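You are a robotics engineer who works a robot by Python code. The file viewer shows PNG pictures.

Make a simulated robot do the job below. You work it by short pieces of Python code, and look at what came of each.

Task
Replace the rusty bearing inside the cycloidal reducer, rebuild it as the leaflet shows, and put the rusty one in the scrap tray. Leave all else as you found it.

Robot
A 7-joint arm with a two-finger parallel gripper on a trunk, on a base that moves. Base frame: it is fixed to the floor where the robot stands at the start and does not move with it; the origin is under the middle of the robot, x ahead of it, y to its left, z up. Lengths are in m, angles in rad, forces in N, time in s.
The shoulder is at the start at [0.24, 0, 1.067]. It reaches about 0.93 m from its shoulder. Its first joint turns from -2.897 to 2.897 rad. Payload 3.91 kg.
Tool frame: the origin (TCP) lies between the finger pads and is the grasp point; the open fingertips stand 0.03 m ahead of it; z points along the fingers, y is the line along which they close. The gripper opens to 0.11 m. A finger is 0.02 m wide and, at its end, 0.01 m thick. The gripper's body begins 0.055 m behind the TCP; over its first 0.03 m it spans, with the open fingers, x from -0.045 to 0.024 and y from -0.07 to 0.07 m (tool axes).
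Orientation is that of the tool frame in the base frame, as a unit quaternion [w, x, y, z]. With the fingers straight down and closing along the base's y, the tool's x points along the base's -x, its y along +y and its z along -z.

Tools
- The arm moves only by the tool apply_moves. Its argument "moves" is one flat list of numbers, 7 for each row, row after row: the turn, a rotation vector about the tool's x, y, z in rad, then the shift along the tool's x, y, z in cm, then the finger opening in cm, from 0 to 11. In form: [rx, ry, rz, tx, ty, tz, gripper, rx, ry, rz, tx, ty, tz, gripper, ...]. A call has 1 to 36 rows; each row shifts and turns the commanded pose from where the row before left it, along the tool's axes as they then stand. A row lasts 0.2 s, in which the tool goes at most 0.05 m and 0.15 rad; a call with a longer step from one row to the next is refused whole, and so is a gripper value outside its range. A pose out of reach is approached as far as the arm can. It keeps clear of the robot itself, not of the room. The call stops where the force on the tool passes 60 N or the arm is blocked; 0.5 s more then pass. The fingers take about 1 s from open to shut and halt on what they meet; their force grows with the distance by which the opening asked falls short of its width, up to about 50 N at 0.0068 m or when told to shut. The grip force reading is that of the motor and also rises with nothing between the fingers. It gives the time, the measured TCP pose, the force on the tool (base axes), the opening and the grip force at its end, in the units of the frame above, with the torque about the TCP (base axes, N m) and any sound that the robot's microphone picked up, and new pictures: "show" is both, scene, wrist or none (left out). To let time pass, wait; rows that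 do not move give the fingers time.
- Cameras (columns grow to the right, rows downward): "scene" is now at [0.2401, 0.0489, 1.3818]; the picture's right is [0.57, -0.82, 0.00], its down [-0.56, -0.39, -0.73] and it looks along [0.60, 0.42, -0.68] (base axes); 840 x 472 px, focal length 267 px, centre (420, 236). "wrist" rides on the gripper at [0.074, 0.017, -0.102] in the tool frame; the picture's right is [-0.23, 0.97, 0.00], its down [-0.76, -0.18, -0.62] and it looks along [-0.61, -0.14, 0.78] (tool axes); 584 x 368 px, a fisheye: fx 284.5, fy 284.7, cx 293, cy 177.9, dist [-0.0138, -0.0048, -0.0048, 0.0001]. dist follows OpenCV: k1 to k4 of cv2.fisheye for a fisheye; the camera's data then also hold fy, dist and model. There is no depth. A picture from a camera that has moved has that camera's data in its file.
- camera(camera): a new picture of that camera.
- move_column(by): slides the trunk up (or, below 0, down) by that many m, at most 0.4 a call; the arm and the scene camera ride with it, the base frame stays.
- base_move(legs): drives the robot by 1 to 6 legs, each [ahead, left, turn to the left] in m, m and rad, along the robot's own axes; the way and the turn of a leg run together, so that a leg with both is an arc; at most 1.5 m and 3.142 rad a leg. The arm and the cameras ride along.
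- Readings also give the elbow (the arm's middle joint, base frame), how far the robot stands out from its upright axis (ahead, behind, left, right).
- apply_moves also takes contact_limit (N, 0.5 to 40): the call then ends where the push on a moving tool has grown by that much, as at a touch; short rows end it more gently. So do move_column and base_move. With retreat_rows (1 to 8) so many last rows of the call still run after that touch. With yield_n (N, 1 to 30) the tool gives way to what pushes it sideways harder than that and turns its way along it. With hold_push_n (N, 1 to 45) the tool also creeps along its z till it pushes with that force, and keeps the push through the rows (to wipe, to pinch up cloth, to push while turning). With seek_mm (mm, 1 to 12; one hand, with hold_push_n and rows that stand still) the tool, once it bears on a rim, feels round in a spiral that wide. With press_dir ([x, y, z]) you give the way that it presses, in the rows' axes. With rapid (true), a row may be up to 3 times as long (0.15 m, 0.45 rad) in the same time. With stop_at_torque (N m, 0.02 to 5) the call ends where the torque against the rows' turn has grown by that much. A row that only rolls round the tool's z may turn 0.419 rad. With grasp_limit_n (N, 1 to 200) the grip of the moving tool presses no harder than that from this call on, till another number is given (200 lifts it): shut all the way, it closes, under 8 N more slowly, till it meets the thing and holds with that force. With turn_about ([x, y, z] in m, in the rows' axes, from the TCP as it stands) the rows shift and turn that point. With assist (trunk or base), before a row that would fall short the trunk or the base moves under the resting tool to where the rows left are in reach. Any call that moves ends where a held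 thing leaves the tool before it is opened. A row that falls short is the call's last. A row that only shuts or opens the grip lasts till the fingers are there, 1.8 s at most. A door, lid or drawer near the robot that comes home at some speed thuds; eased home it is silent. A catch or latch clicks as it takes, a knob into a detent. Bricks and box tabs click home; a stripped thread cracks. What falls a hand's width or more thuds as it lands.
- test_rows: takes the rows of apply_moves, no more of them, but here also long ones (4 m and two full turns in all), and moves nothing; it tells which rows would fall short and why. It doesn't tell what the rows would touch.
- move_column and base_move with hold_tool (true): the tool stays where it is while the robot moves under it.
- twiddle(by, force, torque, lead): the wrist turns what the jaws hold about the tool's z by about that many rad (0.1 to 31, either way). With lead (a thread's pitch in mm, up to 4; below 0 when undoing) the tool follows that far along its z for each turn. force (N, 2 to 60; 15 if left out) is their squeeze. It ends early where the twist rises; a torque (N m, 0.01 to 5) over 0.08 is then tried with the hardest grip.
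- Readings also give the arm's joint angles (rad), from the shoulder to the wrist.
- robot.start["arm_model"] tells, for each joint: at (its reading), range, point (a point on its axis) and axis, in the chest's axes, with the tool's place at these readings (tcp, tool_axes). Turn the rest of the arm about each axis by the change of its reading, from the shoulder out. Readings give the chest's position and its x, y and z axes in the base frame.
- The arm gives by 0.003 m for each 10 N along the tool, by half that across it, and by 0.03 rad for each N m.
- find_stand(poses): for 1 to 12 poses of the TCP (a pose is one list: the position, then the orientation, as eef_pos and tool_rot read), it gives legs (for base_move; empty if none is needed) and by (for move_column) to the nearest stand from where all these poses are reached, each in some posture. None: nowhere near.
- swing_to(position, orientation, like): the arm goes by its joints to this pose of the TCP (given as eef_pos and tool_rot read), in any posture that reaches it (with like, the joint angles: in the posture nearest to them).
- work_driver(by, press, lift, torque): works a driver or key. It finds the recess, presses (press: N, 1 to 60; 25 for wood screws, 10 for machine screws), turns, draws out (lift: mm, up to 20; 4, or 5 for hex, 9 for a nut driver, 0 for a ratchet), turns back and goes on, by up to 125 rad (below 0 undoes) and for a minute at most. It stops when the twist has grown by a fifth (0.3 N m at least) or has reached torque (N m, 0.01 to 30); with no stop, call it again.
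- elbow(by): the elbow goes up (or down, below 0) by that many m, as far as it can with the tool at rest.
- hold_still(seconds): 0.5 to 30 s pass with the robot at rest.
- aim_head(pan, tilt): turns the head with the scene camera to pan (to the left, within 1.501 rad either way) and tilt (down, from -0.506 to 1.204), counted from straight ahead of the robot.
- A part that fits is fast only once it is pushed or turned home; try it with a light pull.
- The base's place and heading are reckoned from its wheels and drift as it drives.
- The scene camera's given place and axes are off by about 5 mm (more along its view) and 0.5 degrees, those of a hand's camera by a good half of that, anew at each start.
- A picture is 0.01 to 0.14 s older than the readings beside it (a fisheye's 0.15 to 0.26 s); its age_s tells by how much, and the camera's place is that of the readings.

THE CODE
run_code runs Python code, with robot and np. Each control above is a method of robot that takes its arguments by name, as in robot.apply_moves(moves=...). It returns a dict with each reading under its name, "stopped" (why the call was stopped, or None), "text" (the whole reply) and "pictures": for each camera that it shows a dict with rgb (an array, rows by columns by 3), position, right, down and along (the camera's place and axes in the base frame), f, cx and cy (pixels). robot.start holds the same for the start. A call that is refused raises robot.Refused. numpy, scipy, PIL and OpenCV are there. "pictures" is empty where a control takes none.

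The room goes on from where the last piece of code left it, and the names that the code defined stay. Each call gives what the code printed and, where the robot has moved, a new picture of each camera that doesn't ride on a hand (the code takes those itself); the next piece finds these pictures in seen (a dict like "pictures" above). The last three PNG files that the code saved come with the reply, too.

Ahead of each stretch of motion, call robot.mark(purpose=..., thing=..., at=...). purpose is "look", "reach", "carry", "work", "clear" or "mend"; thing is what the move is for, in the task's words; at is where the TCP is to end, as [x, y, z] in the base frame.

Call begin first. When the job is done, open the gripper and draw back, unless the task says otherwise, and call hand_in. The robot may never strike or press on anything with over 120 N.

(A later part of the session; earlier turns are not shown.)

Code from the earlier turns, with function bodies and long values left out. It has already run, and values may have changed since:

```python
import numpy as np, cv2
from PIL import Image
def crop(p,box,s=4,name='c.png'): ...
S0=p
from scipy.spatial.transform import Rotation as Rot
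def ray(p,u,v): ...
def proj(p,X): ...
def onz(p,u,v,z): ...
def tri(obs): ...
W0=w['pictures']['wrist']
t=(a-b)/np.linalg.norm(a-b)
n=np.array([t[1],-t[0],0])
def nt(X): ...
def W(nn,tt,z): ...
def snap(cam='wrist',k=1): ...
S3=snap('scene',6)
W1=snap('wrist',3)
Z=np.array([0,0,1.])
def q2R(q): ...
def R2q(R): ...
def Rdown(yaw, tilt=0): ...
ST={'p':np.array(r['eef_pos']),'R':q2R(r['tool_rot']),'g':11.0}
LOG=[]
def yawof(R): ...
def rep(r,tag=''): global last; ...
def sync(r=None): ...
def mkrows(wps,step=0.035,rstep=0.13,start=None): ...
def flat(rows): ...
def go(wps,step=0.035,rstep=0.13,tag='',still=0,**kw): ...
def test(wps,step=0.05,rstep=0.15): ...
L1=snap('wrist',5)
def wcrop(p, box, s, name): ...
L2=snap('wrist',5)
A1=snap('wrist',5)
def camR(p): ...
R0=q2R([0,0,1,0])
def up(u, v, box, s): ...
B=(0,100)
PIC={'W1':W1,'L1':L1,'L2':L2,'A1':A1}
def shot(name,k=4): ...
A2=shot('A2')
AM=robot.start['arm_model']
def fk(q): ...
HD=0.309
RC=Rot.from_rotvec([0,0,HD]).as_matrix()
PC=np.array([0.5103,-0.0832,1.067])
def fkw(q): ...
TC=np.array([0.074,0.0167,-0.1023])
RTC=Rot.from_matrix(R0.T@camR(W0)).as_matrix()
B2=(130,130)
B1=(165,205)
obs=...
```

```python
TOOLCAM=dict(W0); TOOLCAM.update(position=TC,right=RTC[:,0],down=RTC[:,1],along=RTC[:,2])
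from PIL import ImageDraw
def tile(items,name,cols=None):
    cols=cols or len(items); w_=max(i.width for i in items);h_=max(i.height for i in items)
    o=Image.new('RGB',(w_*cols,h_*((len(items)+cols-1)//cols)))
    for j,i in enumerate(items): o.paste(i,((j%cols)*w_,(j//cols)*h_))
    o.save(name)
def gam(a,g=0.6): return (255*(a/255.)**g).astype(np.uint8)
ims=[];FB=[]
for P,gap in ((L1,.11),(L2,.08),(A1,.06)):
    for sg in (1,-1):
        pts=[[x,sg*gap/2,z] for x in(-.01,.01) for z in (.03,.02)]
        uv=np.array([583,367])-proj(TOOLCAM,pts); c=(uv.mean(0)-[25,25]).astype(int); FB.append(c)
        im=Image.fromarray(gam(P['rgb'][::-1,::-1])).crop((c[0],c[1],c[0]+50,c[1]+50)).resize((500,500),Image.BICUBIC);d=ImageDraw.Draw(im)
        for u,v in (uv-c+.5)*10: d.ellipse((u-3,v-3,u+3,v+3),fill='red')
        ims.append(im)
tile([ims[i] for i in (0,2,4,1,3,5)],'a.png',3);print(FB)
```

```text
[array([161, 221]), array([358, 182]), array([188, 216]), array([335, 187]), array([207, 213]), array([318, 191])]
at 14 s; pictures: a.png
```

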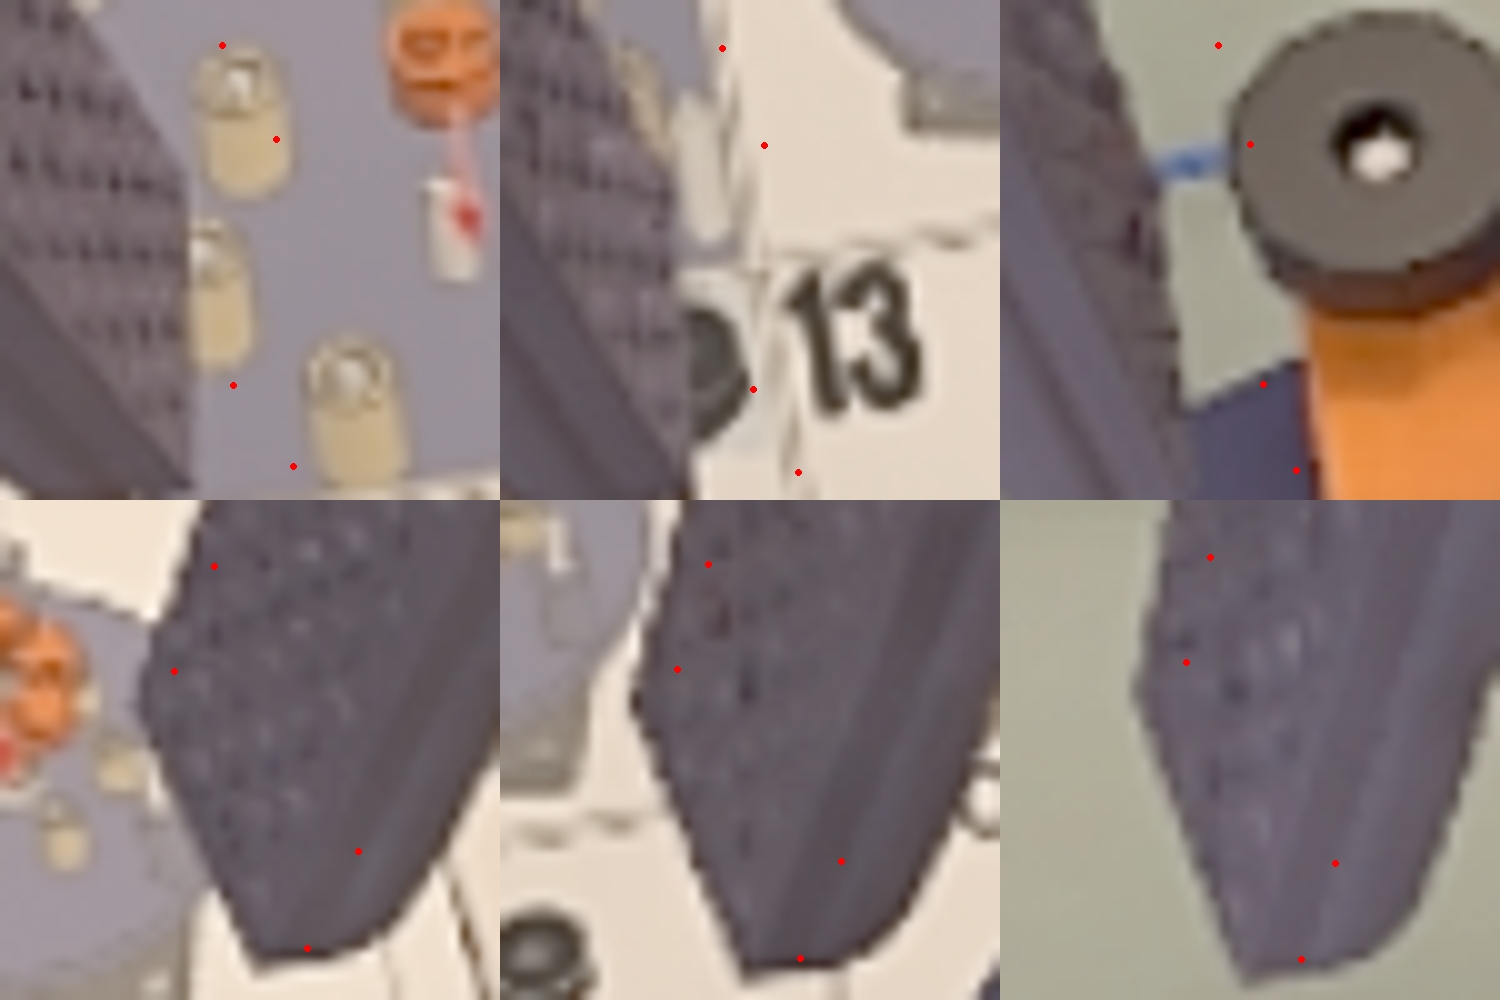

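```python
from scipy.optimize import least_squares
def fb(i,u,v): return up(u,v,FB[i],10)
FING=[(.11,1,-1,fb(0,188,175)),(.11,-1,-1,fb(1,137,203)),(.11,-1,1,fb(1,255,477)),(.11,1,1,up(541,813,(0,0),3)),
(.08,1,-1,fb(2,172,180)),(.08,-1,-1,fb(3,130,203)),(.08,-1,1,fb(3,243,484)),(.08,1,1,up(623,498,(0,100),3)),
(.06,1,-1,fb(4,158,185)),(.06,-1,-1,fb(5,130,192)),(.06,-1,1,fb(5,243,487)),(.06,1,1,up(679,490,(0,100),3)),
(.046,1,1,up(545,652,B2,5)),(.046,-1,1,up(1005,563,B2,5))]
OBS=[('A1','knob',up(644,622,B1,7)),('A2','knob',up(751,594,B2,5)),
('A1','studA',up(207,992,B1,7)),('A2','studA',up(852,1070,B2,5)),
('A1','r1',up(406,651,B1,7)),('A2','r1',up(592,863,B2,5)),
('A1','r2',up(669,998,B1,7)),('A2','r2',up(959,824,B2,5)),
('A1','r3',up(905,903,B1,7)),('A2','r3',up(966,642,B2,5)),
('A1','nutA',up(200,988,B1,7)),('A2','nutA',up(853,1066,B2,5)),
('A1','plug',up(1006,77,B1,7)),('L2','plug',up(971,774,(0,100),3)),
('A1','screw',up(1368,205,(0,100),3)),('L2','screw',up(1462,465,(0,100),3)),('L1','screw',up(1449,1046,(0,0),3)),('W1','screw',(917/2-.25,144/2-.25)),
('L1','spare',up(1398,804,(0,0),3)),('L2','spare',up(1396,264,(0,100),3)),('W1','spare',(719/2-.25,393/2-.25))]
def toolpose(P):
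    Rt=camR(P)@RTC.T; pt=P['position']-Rt@TC
    if 'tool' in P:
        p2,R2=P['tool']; pt=(pt+p2)/2; Rt=Rt@Rot.from_rotvec(Rot.from_matrix(Rt.T@R2).as_rotvec()/2).as_matrix()
    return pt,Rt
EXT=np.zeros(6)
def mkcam(P,pt,Rt,ext):
    Rc=Rt@Rot.from_rotvec(ext[3:]).as_matrix()@RTC; Q=dict(P); Q.update(position=pt+Rt@(TC+ext[:3]),right=Rc[:,0],down=Rc[:,1],along=Rc[:,2]); return Q
def cal(P): return mkcam(P,*toolpose(P),EXT)
def toolcam(P=None): return mkcam(P or W0,np.zeros(3),np.eye(3),EXT)
def BA(OBS,extra=None,verbose=True):
    pn=sorted({o[0] for o in OBS}); xn=sorted({o[1] for o in OBS}); TP={k:toolpose(PIC[k]) for k in pn}
    X0=[tri([(cal(PIC[o[0]]),*o[2]) for o in OBS if o[1]==k])[0] for k in xn]
    def unp(x):
        ext=x[:6];cams={}
        for i,k in enumerate(pn):
            d=x[9+6*i:15+6*i];cams[k]=mkcam(PIC[k],TP[k][0]+d[:3],Rot.from_rotvec(d[3:]).as_matrix()@TP[k][1],ext)
        return ext,cams,dict(zip(xn,x[9+6*len(pn):].reshape(-1,3)))
    def res(x):
        ext,cams,X=unp(x);rs=[ext[:3]/.003,ext[3:]/.005,[(x[6]-.0095)/.002,x[7]/.0005,(x[8]-.03)/.001]]
        rs.append((x[9:9+6*len(pn)].reshape(-1,6)/([.0005]*3+[.0015]*3)).ravel())
        tc=mkcam(W0,np.zeros(3),np.eye(3),ext)
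        for gp,sy,sx,uv in FING: rs.append((proj(tc,[sx*x[6],sy*(gp/2+x[7]),x[8]])[0]-uv)/.6)
        for k,f,uv in OBS: rs.append((proj(cams[k],X[f])[0]-uv)/(.4))
        if extra: rs.append(extra(X))
        return np.concatenate(rs)
    s=least_squares(res,np.r_[EXT,.0095,0,.03,np.zeros(6*len(pn)),np.ravel(X0)],x_scale=1e-3,loss='soft_l1',f_scale=2)
    ext,cams,X=unp(s.x); sd=np.sqrt(np.diag(np.linalg.inv(s.jac.T@s.jac)))
    if verbose:
        print('ext',ext,'sd',sd[:6],'finger',s.x[6:9],'cost',s.cost)
        for i,k in enumerate(xn): print(k,nt(X[k]),(sd[9+6*len(pn)+3*i:][:3]*1e3).round(1),[(o[0],tuple((proj(cams[o[0]],X[k])[0]-o[2]).round(1).tolist())) for o in OBS if o[1]==k])
        for i,k in enumerate(pn): print(k,(s.x[9+6*i:15+6*i]*1e3).round(1))
    return ext,cams,X
EXT,CAMS,PTS=BA(OBS)
print([(proj(toolcam(),[sx*.0088,sy*gp/2,.03])[0]-uv).round(1) for gp,sy,sx,uv in FING])
```

```text
ext [-0.0009 -0.0044 -0.0014  0.0019  0.0012 -0.0024] sd [0.0008 0.0005 0.0011 0.0032 0.0045 0.0018] finger [0.0098 0.0012 0.0294] cost 24.26993957125658
knob [0.8425 0.1183 0.9074] [0.6 0.4 1.8] [('A1', (0.0, -0.4)), ('A2', (0.3, 0.2))]
nutA [0.8127 0.1715 0.8983] [0.6 0.5 2. ] [('A1', (-0.1, 0.4)), ('A2', (-0.2, -0.2))]
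plug [0.9578 0.045  0.8119] [ 6.9  0.7 11.7] [('A1', (-0.2, -0.0)), ('L2', (0.1, -0.0))]
r1 [0.8573 0.1497 0.868 ] [0.7 0.6 2.5] [('A1', (-0.0, 0.5)), ('A2', (-0.3, -0.2))]
r2 [0.8085 0.1263 0.8641] [0.7 0.5 2.4] [('A1', (0.1, -0.9)), ('A2', (0.5, 0.3))]
r3 [0.8147 0.0969 0.8655] [0.6 0.6 2.4] [('A1', (0.0, -0.4)), ('A2', (0.3, 0.2))]
screw [ 0.9881 -0.2088  0.8118] [1.1 1.2 1.3] [('A1', (0.6, 0.2)), ('L2', (-0.1, 0.5)), ('L1', (-0.1, -0.2)), ('W1', (-0.1, -0.3))]
spare [ 1.1551 -0.3435  0.8047] [1.6 1.3 2. ] [('L1', (-0.2, -0.5)), ('L2', (-0.0, 0.1)), ('W1', (0.0, 0.3))]
studA [0.8127 0.1716 0.8955] [0.6 0.5 2.1] [('A1', (-0.1, 0.4)), ('A2', (-0.2, -0.2))]
A1 [ 0.   0.2 -0.2  0.5  0.   0.3]
A2 [ 0.3  0.   0.2 -0.1 -0.4  1. ]
L1 [-0.5 -0.1 -0.4  0.8  2.1 -1.2]
L2 [ 0.3  0.   0.5 -1.  -1.1  0.5]
W1 [-0.1 -0.2 -0.  -0.5 -0.2  0.5]
[array([-2.2, -1.5]), array([ 2. , -2.4]), array([2.5, 0.3]), array([-2.6,  2.4]), array([-2.3, -1.8]), array([ 1.5, -2.3]), array([2.5, 0.1]), array([-2.2,  1.5]), array([-2.2, -1.3]), array([ 0.8, -2.7]), array([2.5, 0.4]), array([-2.1,  1.9]), array([-2.7,  1.2]), array([3.6, 0.5])]
at 14 s; pictures: none, as the robot has not moved
```

```python
from scipy.ndimage import map_coordinates, gaussian_filter
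from scipy.optimize import minimize
def ortho(P,c,z,half=0.08,N=800,g=0.7,grid=0.01,circ=(),dots=()):
    s=np.linspace(half,-half,N); nn,tt=np.meshgrid(c[0]+s,c[1]+s,indexing='ij')
    X=nn.reshape(-1,1)*n+tt.reshape(-1,1)*t+Z*z; uv=proj(P,X).astype(np.float32)
    im=cv2.remap(gam(P['rgb'],g),uv[:,0].reshape(N,N),uv[:,1].reshape(N,N),cv2.INTER_CUBIC)
    im=Image.fromarray(im);d=ImageDraw.Draw(im); k=(N-1)/(2*half)
    px=lambda a,b:((c[1]+half-b)*k,(c[0]+half-a)*k)
    if grid:
        for i in range(-int(half/grid),int(half/grid)+1):
            for j in range(-int(half/grid),int(half/grid)+1):
                u,v=px(c[0]+i*grid,c[1]+j*grid); s_=5 if i==j==0 else 1; d.line((u-s_,v,u+s_,v),fill='cyan');d.line((u,v-s_,u,v+s_),fill='cyan')
    for a,b,rr in circ:
        u,v=px(a,b); d.ellipse((u-rr*k,v-rr*k,u+rr*k,v+rr*k),outline='lime')
    for a,b in dots:
        u,v=px(a,b); d.ellipse((u-2,v-2,u+2,v+2),fill='red')
    return im
def circpts(c,z,r,a): return W(c[0],c[1],z)+r*(np.cos(a)[:,None]*n+np.sin(a)[:,None]*t)
def edgepts(P,c,z,r,arcs=((0,360),),win=0.0015,da=6,minc=12,sign=0):
    out=[];img=P['rgb'].astype(float)
    a=np.radians(np.concatenate([np.arange(x,y,da) for x,y in arcs])); rs=np.linspace(-win,win,41)
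    for ai in a:
        X=np.array([circpts(c,z,r+d,np.array([ai]))[0] for d in rs]); uv=proj(P,X)
        if uv.min()<1 or uv[:,0].max()>582 or uv[:,1].max()>366: continue
        pr=np.stack([map_coordinates(img[...,k],[uv[:,1],uv[:,0]],order=1) for k in range(3)],1)
        L=np.linalg.norm(uv[-1]-uv[0])/40
        gr=np.gradient(gaussian_filter(pr,(0.5/L,0),mode='nearest'),axis=0)/L
        m=np.linalg.norm(gr,axis=1) if sign==0 else sign*gr.sum(1)/1.73; i=np.argmax(m)
        if 1<i<39 and m[i]>minc: out.append(uv[i])
    return np.array(out)
def fitc(views,c,z,r,fixz=False,fixr=False,iters=2,win=0.0015,**kw):
    x=np.array([c[0],c[1],z,r],float)
    for it in range(iters):
        E=[(P,edgepts(P,x[:2],x[2],x[3],arcs,win=win if it==0 else min(win,.001),**kw)) for P,arcs in views]
        RY=[[ray(P,*e) for e in ee] for P,ee in E]; O=np.array([q[0] for rr in RY for q in rr]);D=np.array([q[1] for rr in RY for q in rr])
        def res(y):
            X=O+D*((y[2]-O[:,2])/D[:,2])[:,None]; e=np.hypot(X@n-y[0],X@t-y[1])-y[3]
            return np.r_[e/.0002,(y[2]-z)/(1e-6 if fixz else .01),(y[3]-r)/(1e-6 if fixr else .01)]
        s=least_squares(res,x,loss='cauchy',x_scale=1e-3) if not(fixz or fixr) else least_squares(lambda y:np.r_[np.sign(res(y)[:-2])*np.sqrt(np.log1p(res(y)[:-2]**2)),res(y)[-2:]],x,x_scale=1e-3)
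        x=s.x
    print('circle',x,'n',[len(e) for _,e in E],'med err mm %.2f'%(np.median(np.abs(res(x)[:-2]))*.2))
    return x
a1,a2=CAMS['A1'],CAMS['A2']; C=np.array([0.8425,0.1183]); FULL=((0,360),)
fitc([(a1,((-110,110),)),(a2,((-170,50),))],C,0.9074,0.015)
fitc([(a1,FULL),(a2,FULL)],C,0.853,0.068,win=0.006,iters=3)
for c in ((0.8127,0.1715),(0.903,0.1183),(0.8125,0.066)): fitc([(a1,FULL)],c,0.8983,0.012,fixz=True,win=0.002)
tile([ortho(a1,C,0.9074,0.04,600),ortho(a2,C,0.9074,0.04,600),ortho(a1,C,0.895,0.04,600),ortho(a2,C,0.895,0.04,600)],'a.png',2)
tile([ortho(a1,C,0.8983,0.08,800),ortho(a2,C,0.8983,0.08,800)],'b.png',2)
```

```text
circle [0.8426 0.1184 0.9081 0.0164] n [34, 30] med err mm 0.08
circle [0.8422 0.1184 0.8499 0.0713] n [32, 47] med err mm 0.13
circle [0.8122 0.1727 0.8983 0.0126] n [60] med err mm 0.25
circle [0.9057 0.1189 0.8983 0.0126] n [57] med err mm 0.15
circle [0.813  0.0658 0.8983 0.0128] n [48] med err mm 0.33
at 14 s; pictures: a.png, b.png
```

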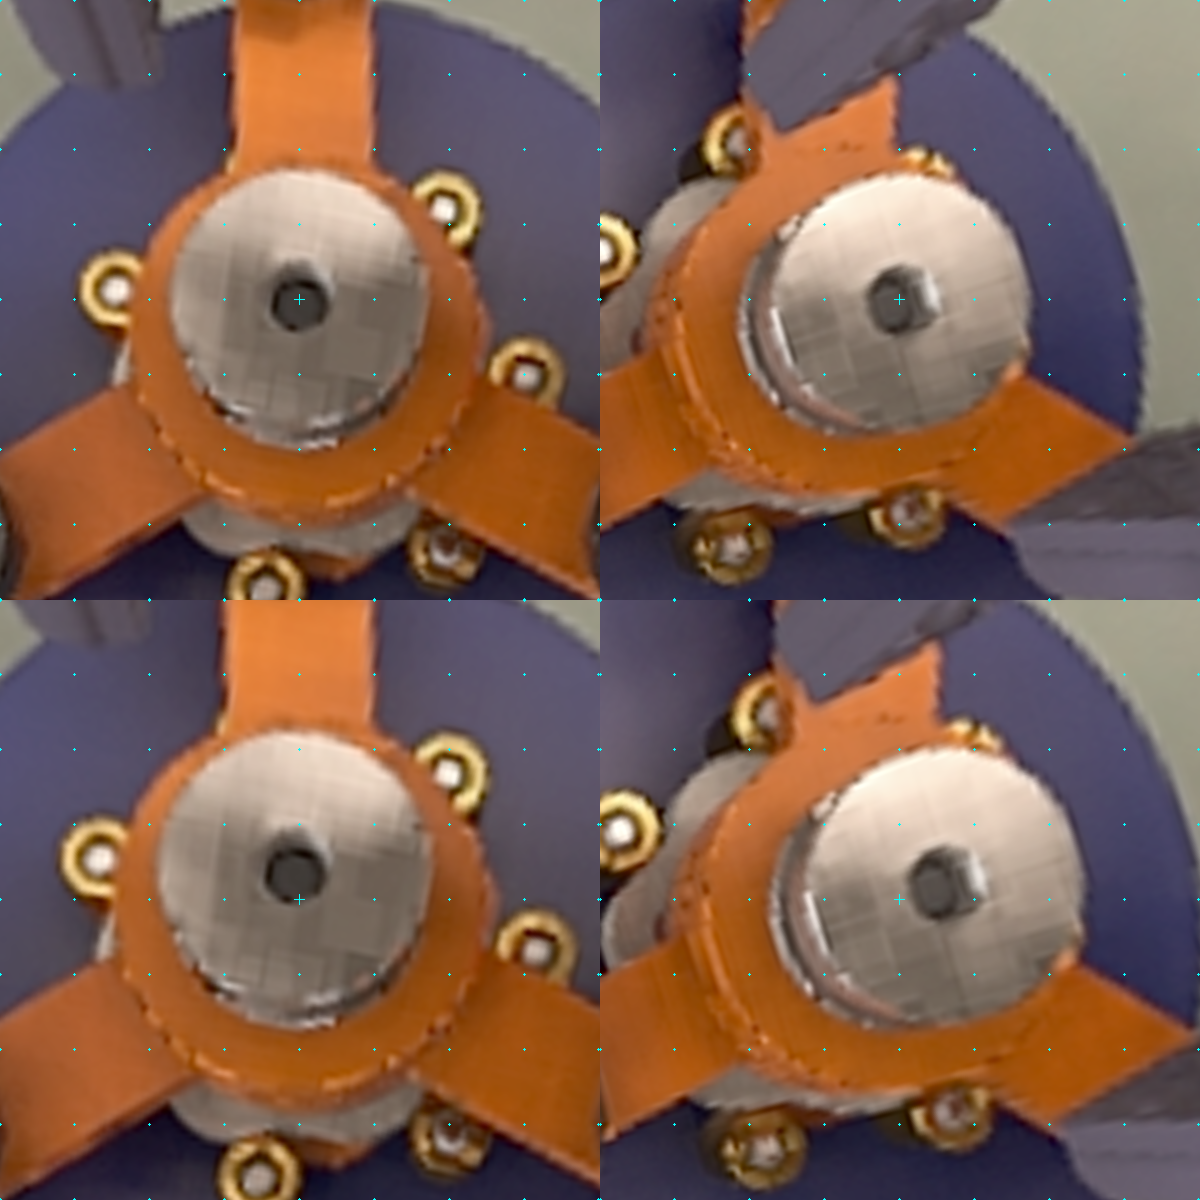

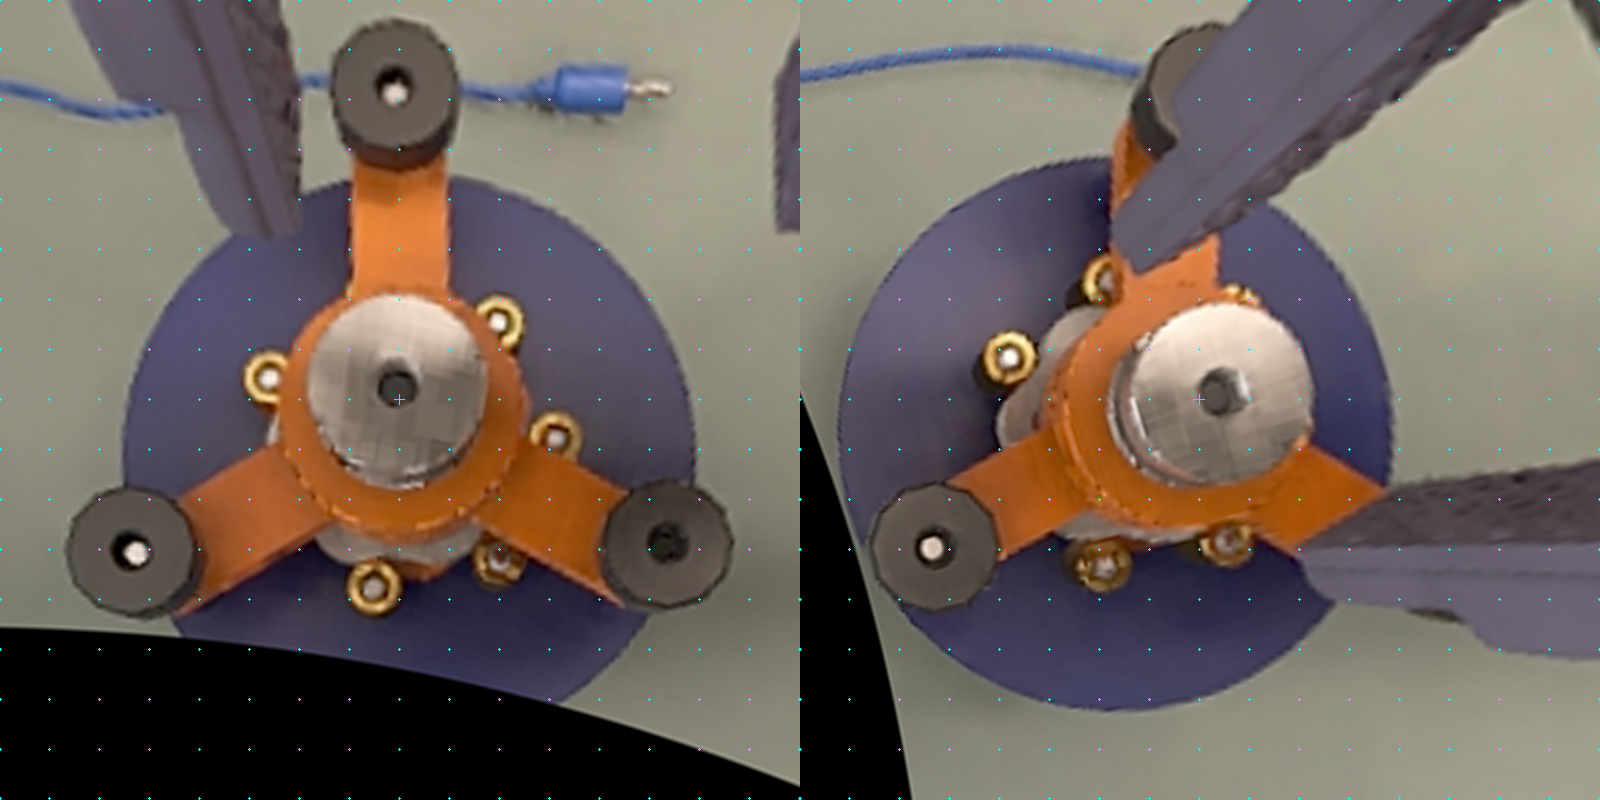

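```python
ST['p'],ST['R']=toolpose(A2)
C=np.array([0.8425,0.1184])
def WC(z,dn=0,dt=0): return W(C[0]+dn,C[1]+dt,z)
robot.mark(purpose='reach',thing='pulley of the reducer',at=WC(0.929).tolist())
r=go([(WC(0.95),Rdown(-60)),(WC(0.929),None,None,0.011)],tag='down',contact_limit=6,still=1)
A3=shot('A3'); a3=cal(A3)
print(nt(toolpose(A3)[0]))
x=fitc([(a3,((-160,40),))],C,0.908,0.0164,fixz=True,win=0.003,iters=3)
wcrop(A3,(170,160,410,368),5,'w.png')
```

```text
down t=16.0 ntz [0.8424 0.1171 0.9276] yaw -60.0 z-axis [0.0025 0.0031] F [-0.4 -0.2 -0.5] M [ 0.03  0.03 -0.01] gap 0.0456 grip 0.1 | stop: None
    q [0.108, 1.822, -1.555, 1.976, -1.337, 1.485, -0.237] elbow [ 0.911  -0.238   1.1573] chest z 1.0654
    >> joints allow a turn about the tool's z of: [3.316, -2.793]
    err mm [-0.1 -1.3 -1.4] rot err [-0.0037  0.0014  0.0001]
[0.8431 0.1166 0.9287]
circle [0.8437 0.1166 0.908  0.0172] n [34] med err mm 0.15
at 16 s; pictures: scene, w.png
```

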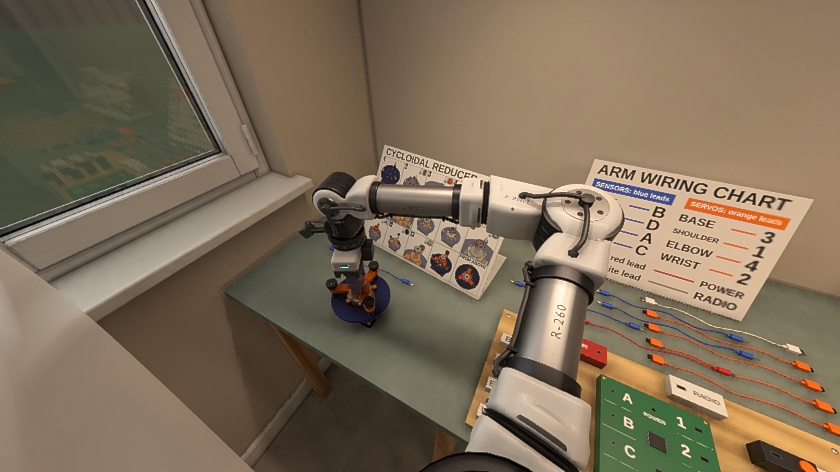

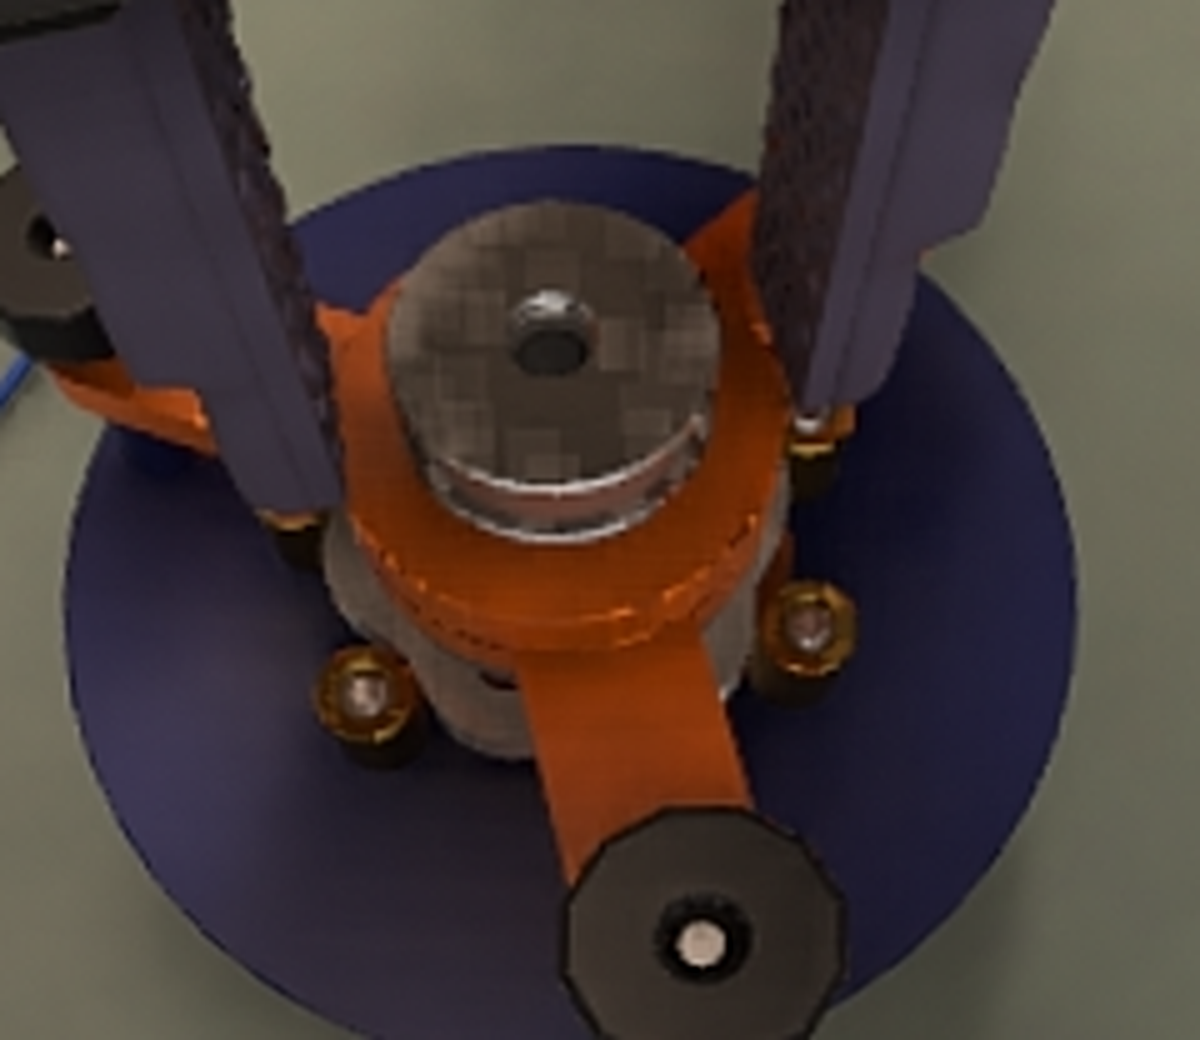

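```python
def grip(gap,lim=None,tag='grip',still=2):
    kw={} if lim is None else dict(grasp_limit_n=lim)
    r=robot.apply_moves(moves=flat([[0]*6+[gap]]*(1+still)),**kw); ST['g']=gap; return rep(r,tag)
def rel(dn=0,dt=0,dz=0): return ST['p']+W(dn,dt,dz)
robot.mark(purpose='work',thing='pulley of the reducer',at=WC(0.955).tolist())
r=grip(0,35)
G={}; G['pulley']=dict(cmd=(ST['p'].copy(),ST['R'].copy()),read=r['eef_pos'],gap=r['finger_gap']); shot('pul_g')
r=go([(rel(dz=0.004),None,None,0.002)],tag='pull',contact_limit=30,still=2)
```

```text
grip t=17.4 ntz [0.8425 0.1172 0.9276] yaw -60.0 z-axis [0.0025 0.0031] F [-0.6 -0.2 -0.4] M [-0.02  0.01  0.01] gap 0.0327 grip 31.2 | stop: None
    q [0.108, 1.822, -1.555, 1.976, -1.337, 1.485, -0.237] elbow [ 0.911  -0.238   1.1573] chest z 1.0654
    >> mean force: [0.2, 0.0, 0.11]
    >> joints allow a turn about the tool's z of: [3.316, -2.793]
pull t=18.4 ntz [0.8433 0.1188 0.9298] yaw -60.0 z-axis [0.0013 0.0016] F [-0.8 -1.1 -8.2] M [-0.01  0.04  0.01] gap 0.0327 grip 31.0 | stop: None
    q [0.108, 1.824, -1.553, 1.974, -1.332, 1.487, -0.237] elbow [ 0.911  -0.238   1.1573] chest z 1.0652
    >> mean force: [-0.67, 0.42, -7.75]
    >> joints allow a turn about the tool's z of: [3.316, -2.793]
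    err mm [ 0.8  0.4 -3.2] rot err [-0.0019  0.0007  0.0001]
at 18 s; pictures: scene
```

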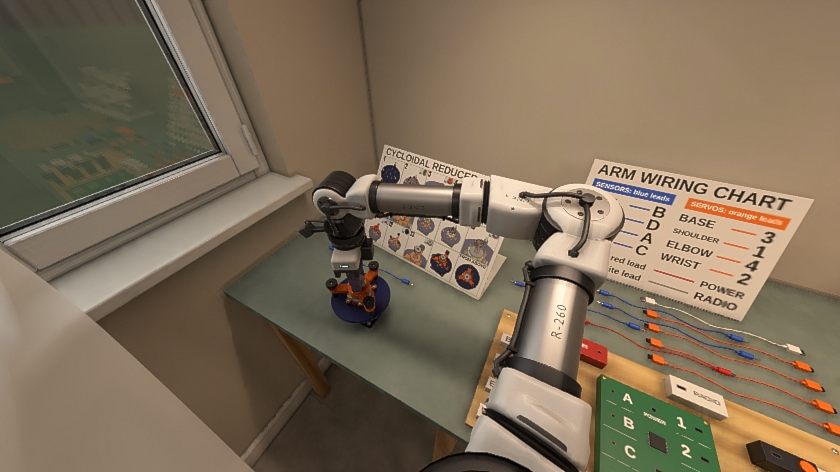

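```python
shot('pul_p1')
r=go([(rel(dz=0.02),None,None,0.004)],tag='pull',contact_limit=25,still=2)
P=shot('pul_p2')
def wim(p,box=(170,160,410,368),s=4,g=0.75):
    im=Image.fromarray(gam(p['rgb'][::-1,::-1],g)).crop(box); return im.resize((int(im.width*s),int(im.height*s)),Image.LANCZOS)
tile([wim(PIC[k],s=2.5) for k in ('pul_g','pul_p1','pul_p2')],'w.png')
```

```text
pull t=20.0 ntz [0.8444 0.1179 0.9513] yaw -60.0 z-axis [0.0025 0.0031] F [-0.4 -0.4 -0.6] M [-0.02  0.01  0.01] gap 0.0327 grip 31.5 | stop: None
    q [0.11, 1.85, -1.513, 1.958, -1.295, 1.517, -0.248] elbow [ 0.908  -0.2377  1.1683] chest z 1.0654
    >> mean force: [0.52, -0.1, -0.16]
    >> joints allow a turn about the tool's z of: [3.316, -2.793]
    >> heard: pop
    err mm [ 1.9 -0.5 -1.7] rot err [-0.0037  0.0014  0.0001]
at 20 s; pictures: scene, w.png
```

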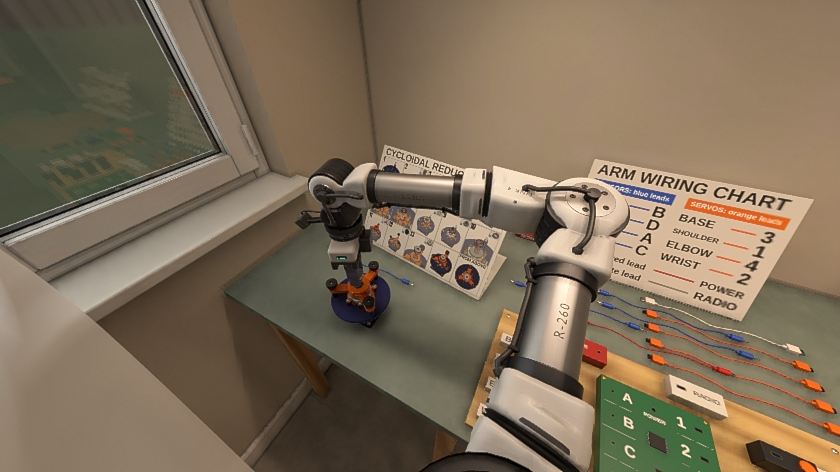

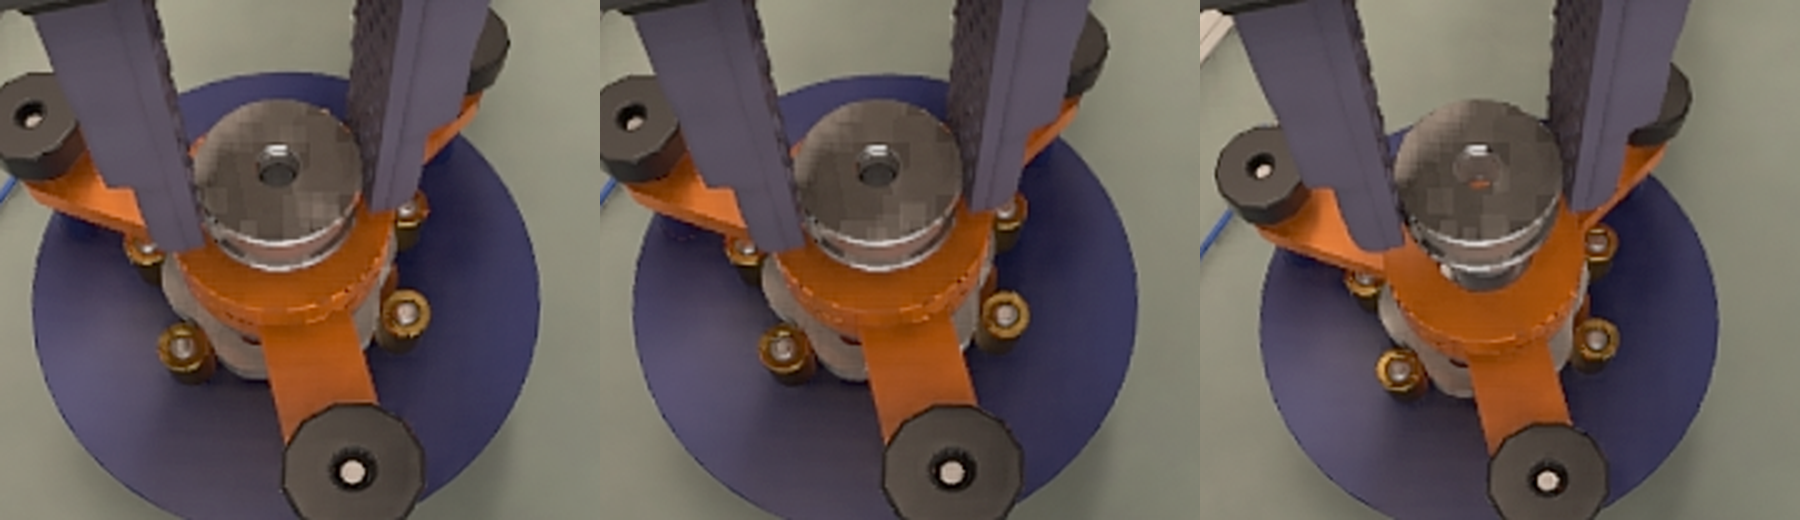

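```python
ortho(S3,(0.95,0.05),0.80,0.45,1100,g=0.9,grid=0.05).save('a.png')
tile([ortho(a1,(0.85,0.05),0.80,0.3,800,g=.9,grid=.05),ortho(a2,(0.85,0.05),0.80,0.3,800,g=.9,grid=.05)],'b.png')
for spot in ((0.76,-0.02),(0.76,-0.12),(0.85,-0.12),(0.92,-0.10),(0.76,0.36),(0.88,0.36)):
    for yaw in (0,-60):
        print(spot,yaw,end=' '); test([(W(*spot,0.95),Rdown(yaw)),(W(*spot,0.83),None)])
```

```text
(0.76, -0.02) 0 11 every row is in reach
(0.76, -0.02) -60 7 every row is in reach
(0.76, -0.12) 0 11 would fall short: row 7, 8, 9, 10, 11 (row 7: joint 4 at its end (1 is at the shoulder); short by 0.006 m and 0.017 rad; the last pose is in reach with the trunk moved by -0.2 m; with assist the robot looks for a place from which the rows are in reach)
(0.76, -0.12) -60 9 would fall short: row 6, 7, 8, 9 (row 6: joint 4 at its end (1 is at the shoulder); short by 0.039 m and 0.0 rad; the last pose is in reach with the trunk moved by -0.2 m; with assist the robot looks for a place from which the rows are in reach)
(0.85, -0.12) 0 11 every row is in reach
(0.85, -0.12) -60 8 every row is in reach
(0.92, -0.1) 0 11 every row is in reach
(0.92, -0.1) -60 8 every row is in reach
(0.76, 0.36) 0 11 every row is in reach
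(0.76, 0.36) -60 9 every row is in reach
(0.88, 0.36) 0 11 every row is in reach
(0.88, 0.36) -60 8 every row is in reach
at 20 s; pictures: scene, a.png, b.png
```

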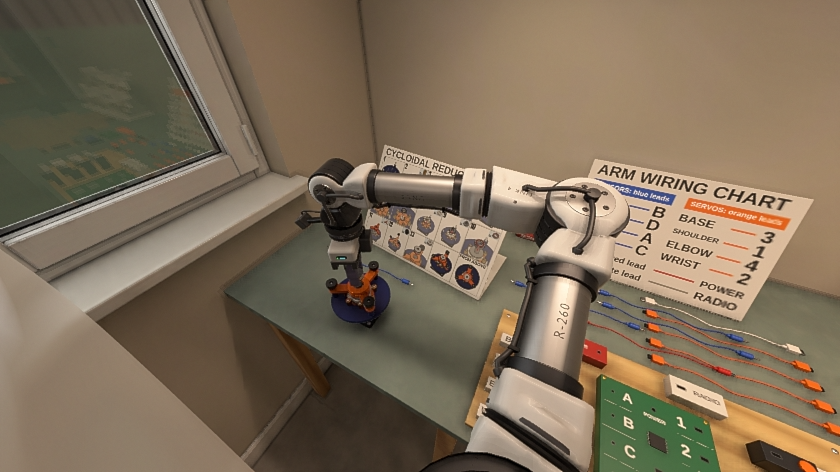

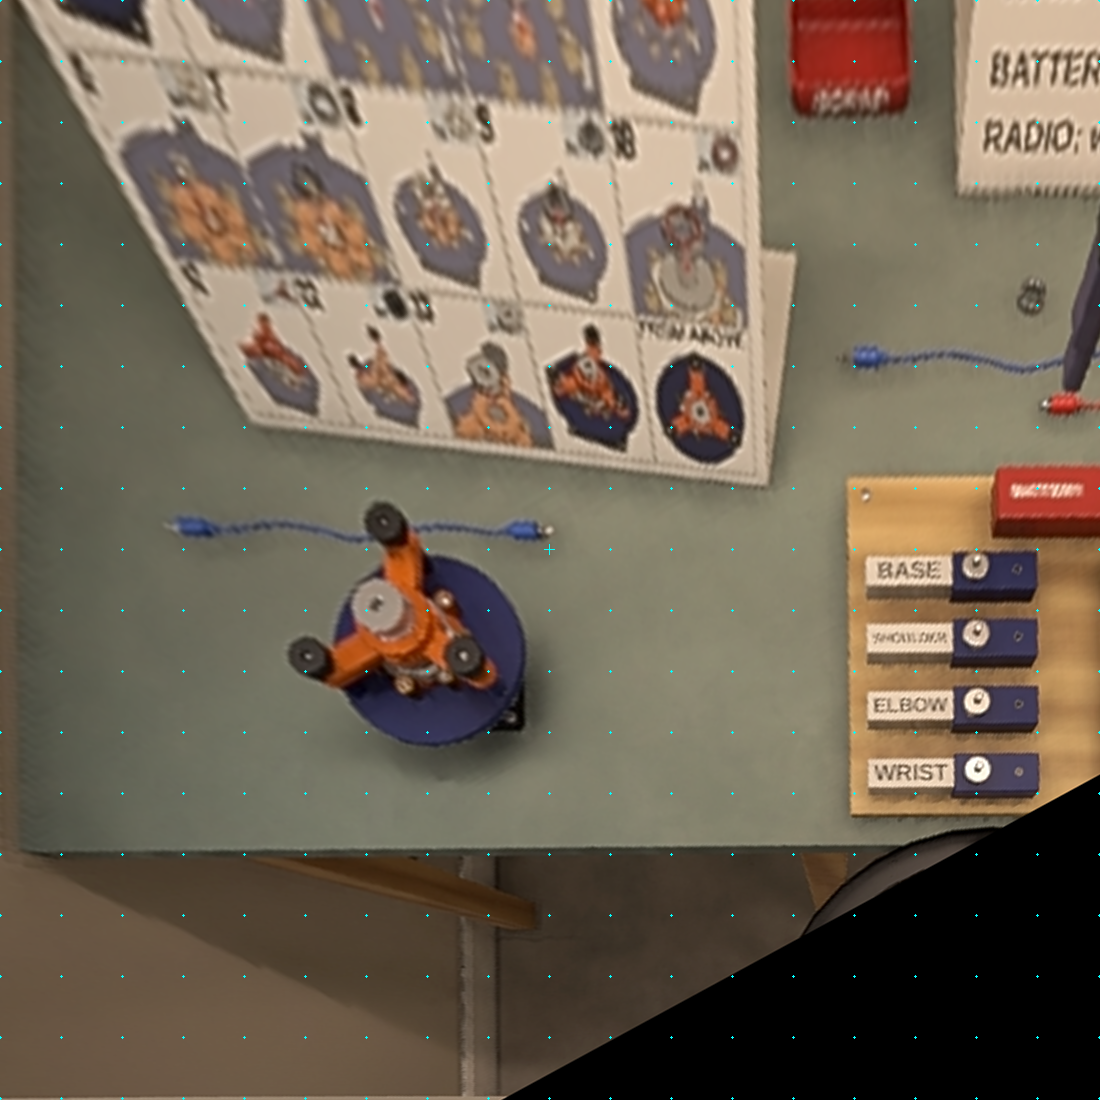

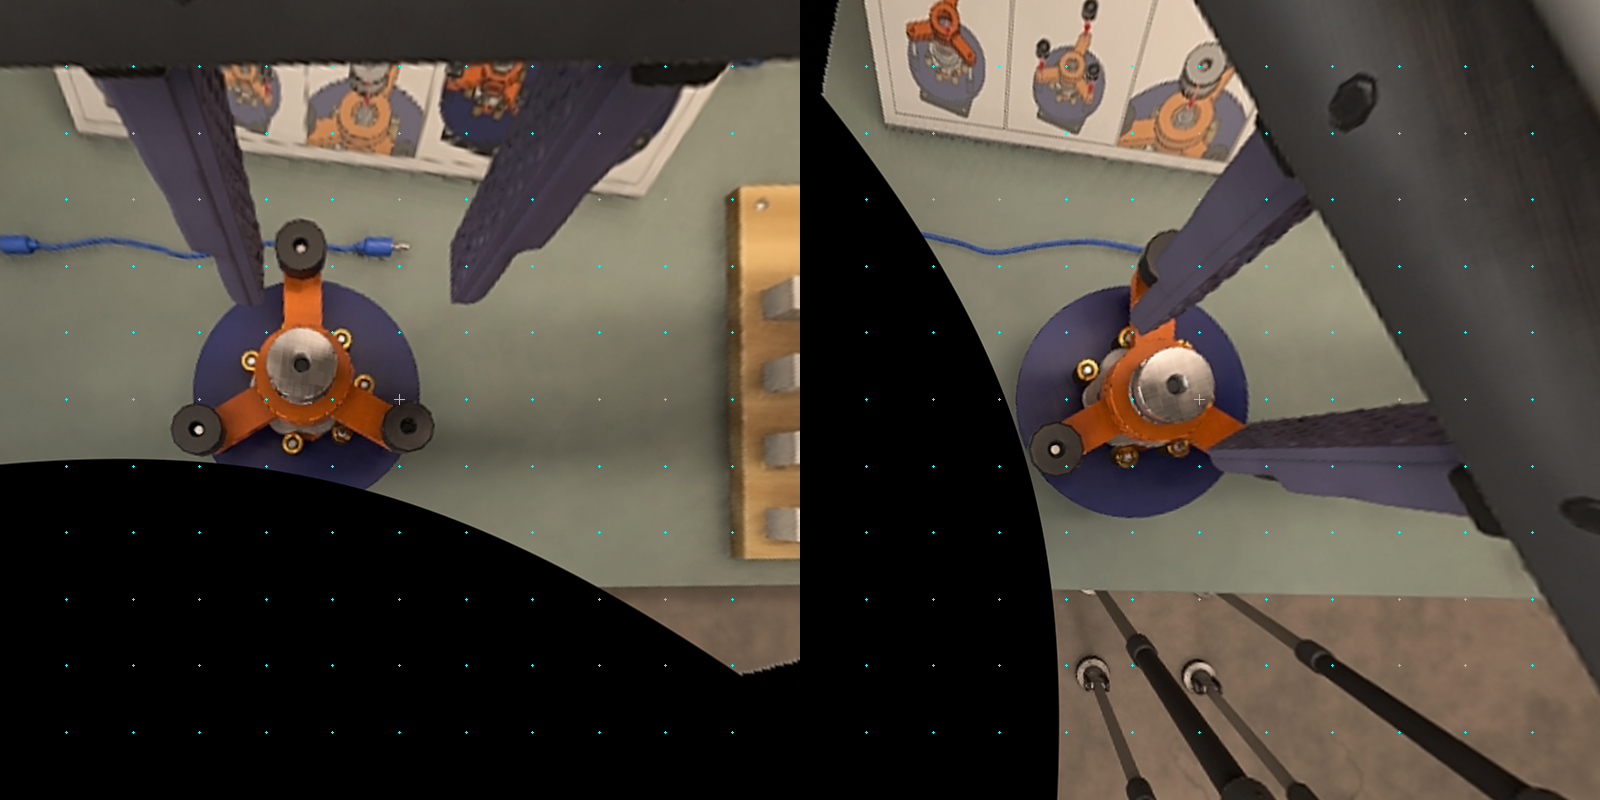

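```python
S0c=dict(S0); S0c['position']=S0['position']+W(0.008,0.016,0)
print([ (nt(x[0]),x[1]) for x in [tri([(S0c,364,143),(S3,312.5,180.5)]),tri([(S0c,313,243),(S3,224,291)]),tri([(S0c,424,109),(S3,385,146)]),tri([(S0c,548.5,127),(S3,523.5,187.5)]),tri([(S0c,586,107),(S3,594,160)])]])
```

```text
[(array([1.0403, 0.4332, 0.986 ]), [array([0.5, 1.3]), array([-0.6, -1.4])]), (array([0.701 , 0.4641, 0.8181]), [array([0.3, 0.5]), array([-0.3, -0.6])]), (array([1.1933, 0.2658, 1.0677]), [array([0.2, 0.7]), array([-0.2, -0.8])]), (array([ 1.1541, -0.1444,  1.0656]), [array([0.5, 0.9]), array([-0.5, -1.3])]), (array([ 1.3945, -0.2809,  1.0644]), [array([0.4, 0.9]), array([-0.5, -1.1])])]
at 20 s; pictures: none, as the robot has not moved
```

```python
SP={'pulley':(0.748,0.25),'nutA':(0.748,0.315),'cover':(0.865,0.30),'nutB':(0.945,-0.02),'nutC':(0.748,-0.01)}
s_=SP['pulley']
robot.mark(purpose='carry',thing='pulley of the reducer',at=W(*s_,0.833).tolist())
r=go([(W(0.80,0.19,0.957),None),(W(0.755,0.242,0.935),None),(W(*s_,0.90),None),(W(*s_,0.848),None,None,0.027)],tag='carry')
r=go([(W(*s_,0.822),None,None,0.002)],tag='touch',contact_limit=3,still=0)
P=shot('pul_set'); wim(P).save('w.png')
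```

```text
carry t=22.5 ntz [0.7489 0.2502 0.8485] yaw -60.0 z-axis [0.0053 0.0034] F [ 0.3 -0.1 -0.4] M [0.03 0.03 0.  ] gap 0.0327 grip 31.2 | stop: None
    q [-0.349, 1.73, -1.738, 1.74, -1.443, 1.379, -0.033] elbow [ 0.8825 -0.0798  1.1185] chest z 1.0654
    >> joints allow a turn about the tool's z of: [3.142, -2.967]
    err mm [0.9 0.2 0.5] rot err [-0.0063  0.0003  0.0001]
touch t=25.1 ntz [0.7491 0.2494 0.8314] yaw -60.0 z-axis [0.0025 0.0031] F [-0.4 -0.9  0.4] M [-0.04  0.03  0.01] gap 0.0327 grip 31.3 | stop: stopped in row 11: the force on the tool changed by as much as was asked; the commanded pose now lies on the row's line, as far along as the tool got
    q [-0.356, 1.709, -1.763, 1.733, -1.468, 1.36, -0.031] elbow [ 0.884  -0.0779  1.108 ] chest z 1.0654
    >> joints allow a turn about the tool's z of: [3.142, -2.967]
    >> stopped in row 11: the force on the tool changed by as much as was asked; the commanded pose now lies on the row's line, as far along as the tool got
    err mm [ 1.1 -0.6  9.4] rot err [-0.0037  0.0014  0.0001]
at 25 s; pictures: scene, w.png
```

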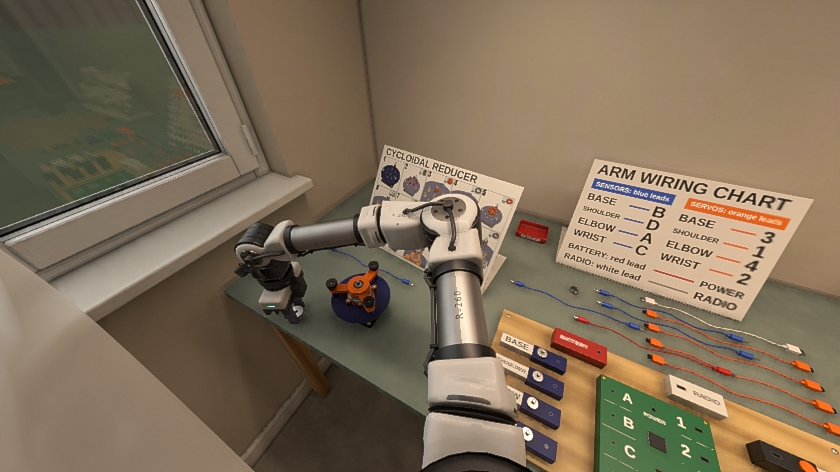

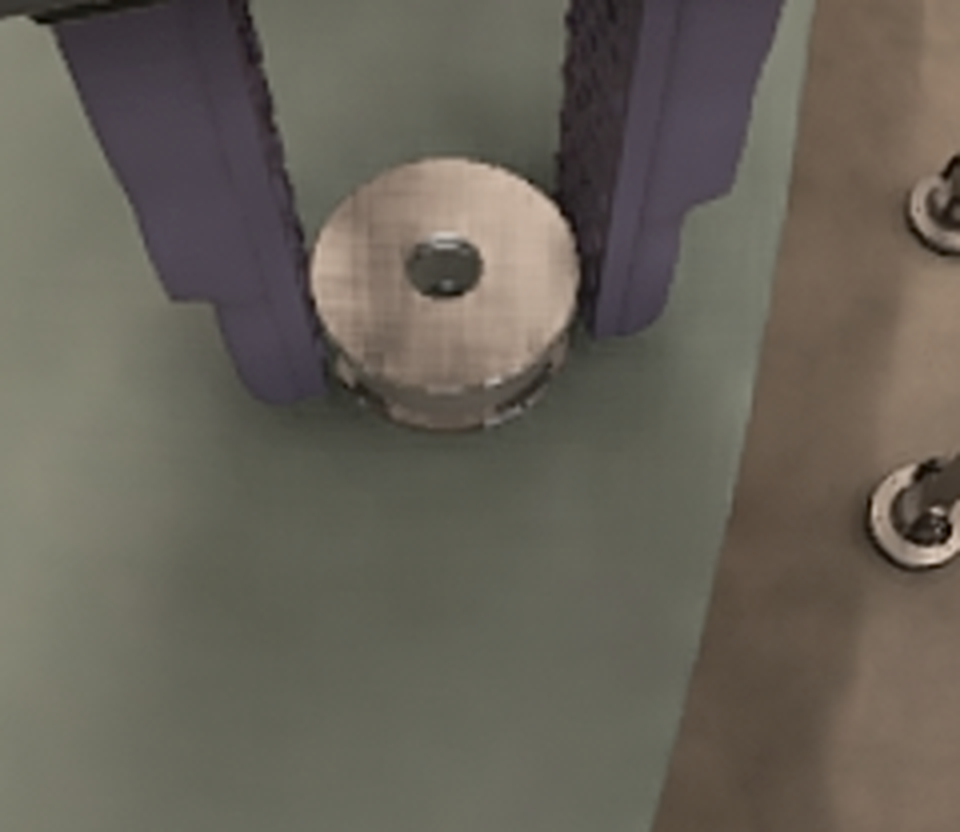

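```python
def go(wps,step=0.035,rstep=0.13,tag='',still=0,**kw):
    rows,end=mkrows(wps,step,rstep); rows+=[[0]*6+[end[2]]]*still
    assert len(rows)<=36,len(rows)
    r=robot.apply_moves(moves=flat(rows),**kw); rep(r,tag)
    if r['stopped']:
        p,R=ST['p'].copy(),ST['R'].copy(); best=(1e9,p,R); m=np.array(r['eef_pos'])
        for rw in rows:
            d=R@np.array(rw[3:6])/100; s=np.clip((m-p)@d/max(d@d,1e-12),0,1); e=np.linalg.norm(p+s*d-m)
            if e<best[0]: best=(e,p+s*d,R@Rot.from_rotvec(np.array(rw[:3])*s).as_matrix())
            p=p+d;R=R@Rot.from_rotvec(rw[:3]).as_matrix()
        end=(best[1],best[2],end[2])
    ST['p'],ST['R'],ST['g']=end
    print('    cmd',nt(end[0]),'err mm',(nt(np.array(r['eef_pos'])-end[0])*1000).round(1),'rot err',(Rot.from_matrix(end[1].T@q2R(r['tool_rot'])).as_rotvec()).round(4))
    return r
ST['p']=W(0.749,0.2497,0.8314); ST['R']=Rdown(-60)@Rot.from_rotvec([-0.0037,0.0014,0]).as_matrix()
G['pulley']['cmd']=(W(0.8433,0.1178,0.928),Rdown(-60))
PL={'pulley':(ST['p'].copy(),Rdown(-60))}
robot.mark(purpose='clear',thing='pulley of the reducer',at=W(0.749,0.25,0.87).tolist())
r=grip(4.6,still=0,tag='open'); shot('pul_rel')
NUT={'A':np.array([0.8120,0.1720]),'B':np.array([0.9050,0.1186]),'C':np.array([0.8122,0.0648])}
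robot.mark(purpose='reach',thing='thumb nut (front left)',at=W(*NUT['A'],0.92).tolist())
r=go([(W(0.749,0.25,0.90),Rdown(-60)),(W(0.765,0.23,0.945),None,3.8),(W(*NUT['A'],0.945),None)],tag='toA',still=1)
P=shot('nA0'); wim(P).save('w.png')
c=cal(P); print(nt(toolpose(P)[0]))
x=fitc([(c,((-150,30),))],NUT['A'],0.8983,0.0125,fixz=True,win=0.002,iters=3)
ortho(c,NUT['A'],0.8983,0.03,700,circ=[(x[0],x[1],x[3])],dots=[nt(toolpose(P)[0])[:2]]).save('a.png')
```

```text
open t=25.9 ntz [0.7479 0.2495 0.8329] yaw -60.0 z-axis [0.0025 0.0031] F [-0.7  0.5  0.4] M [-0.    0.02  0.03] gap 0.0458 grip 0.1 | stop: None
    q [-0.356, 1.709, -1.763, 1.737, -1.468, 1.36, -0.028] elbow [ 0.8848 -0.0746  1.1093] chest z 1.0654
    >> mean force: [0.18, -0.14, -0.3]
    >> joints allow a turn about the tool's z of: [3.142, -2.967]
toA t=28.0 ntz [0.8113 0.1714 0.9443] yaw -60.0 z-axis [-0.0003  0.0028] F [ 0.7 -0.4  0. ] M [-0.04  0.   -0.02] gap 0.0377 grip 0.0 | stop: None
    q [-0.059, 1.85, -1.559, 1.874, -1.3, 1.494, -0.171] elbow [ 0.9046 -0.1794  1.1673] chest z 1.0654
    >> joints allow a turn about the tool's z of: [3.316, -2.793]
    cmd [0.812 0.172 0.945] err mm [-0.7 -0.6 -0.7] rot err [-0.0011  0.0026  0.0001]
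[0.8111 0.171  0.9447]
circle [0.8133 0.1665 0.8983 0.0123] n [27] med err mm 0.13
at 28 s; pictures: scene, w.png, a.png
```

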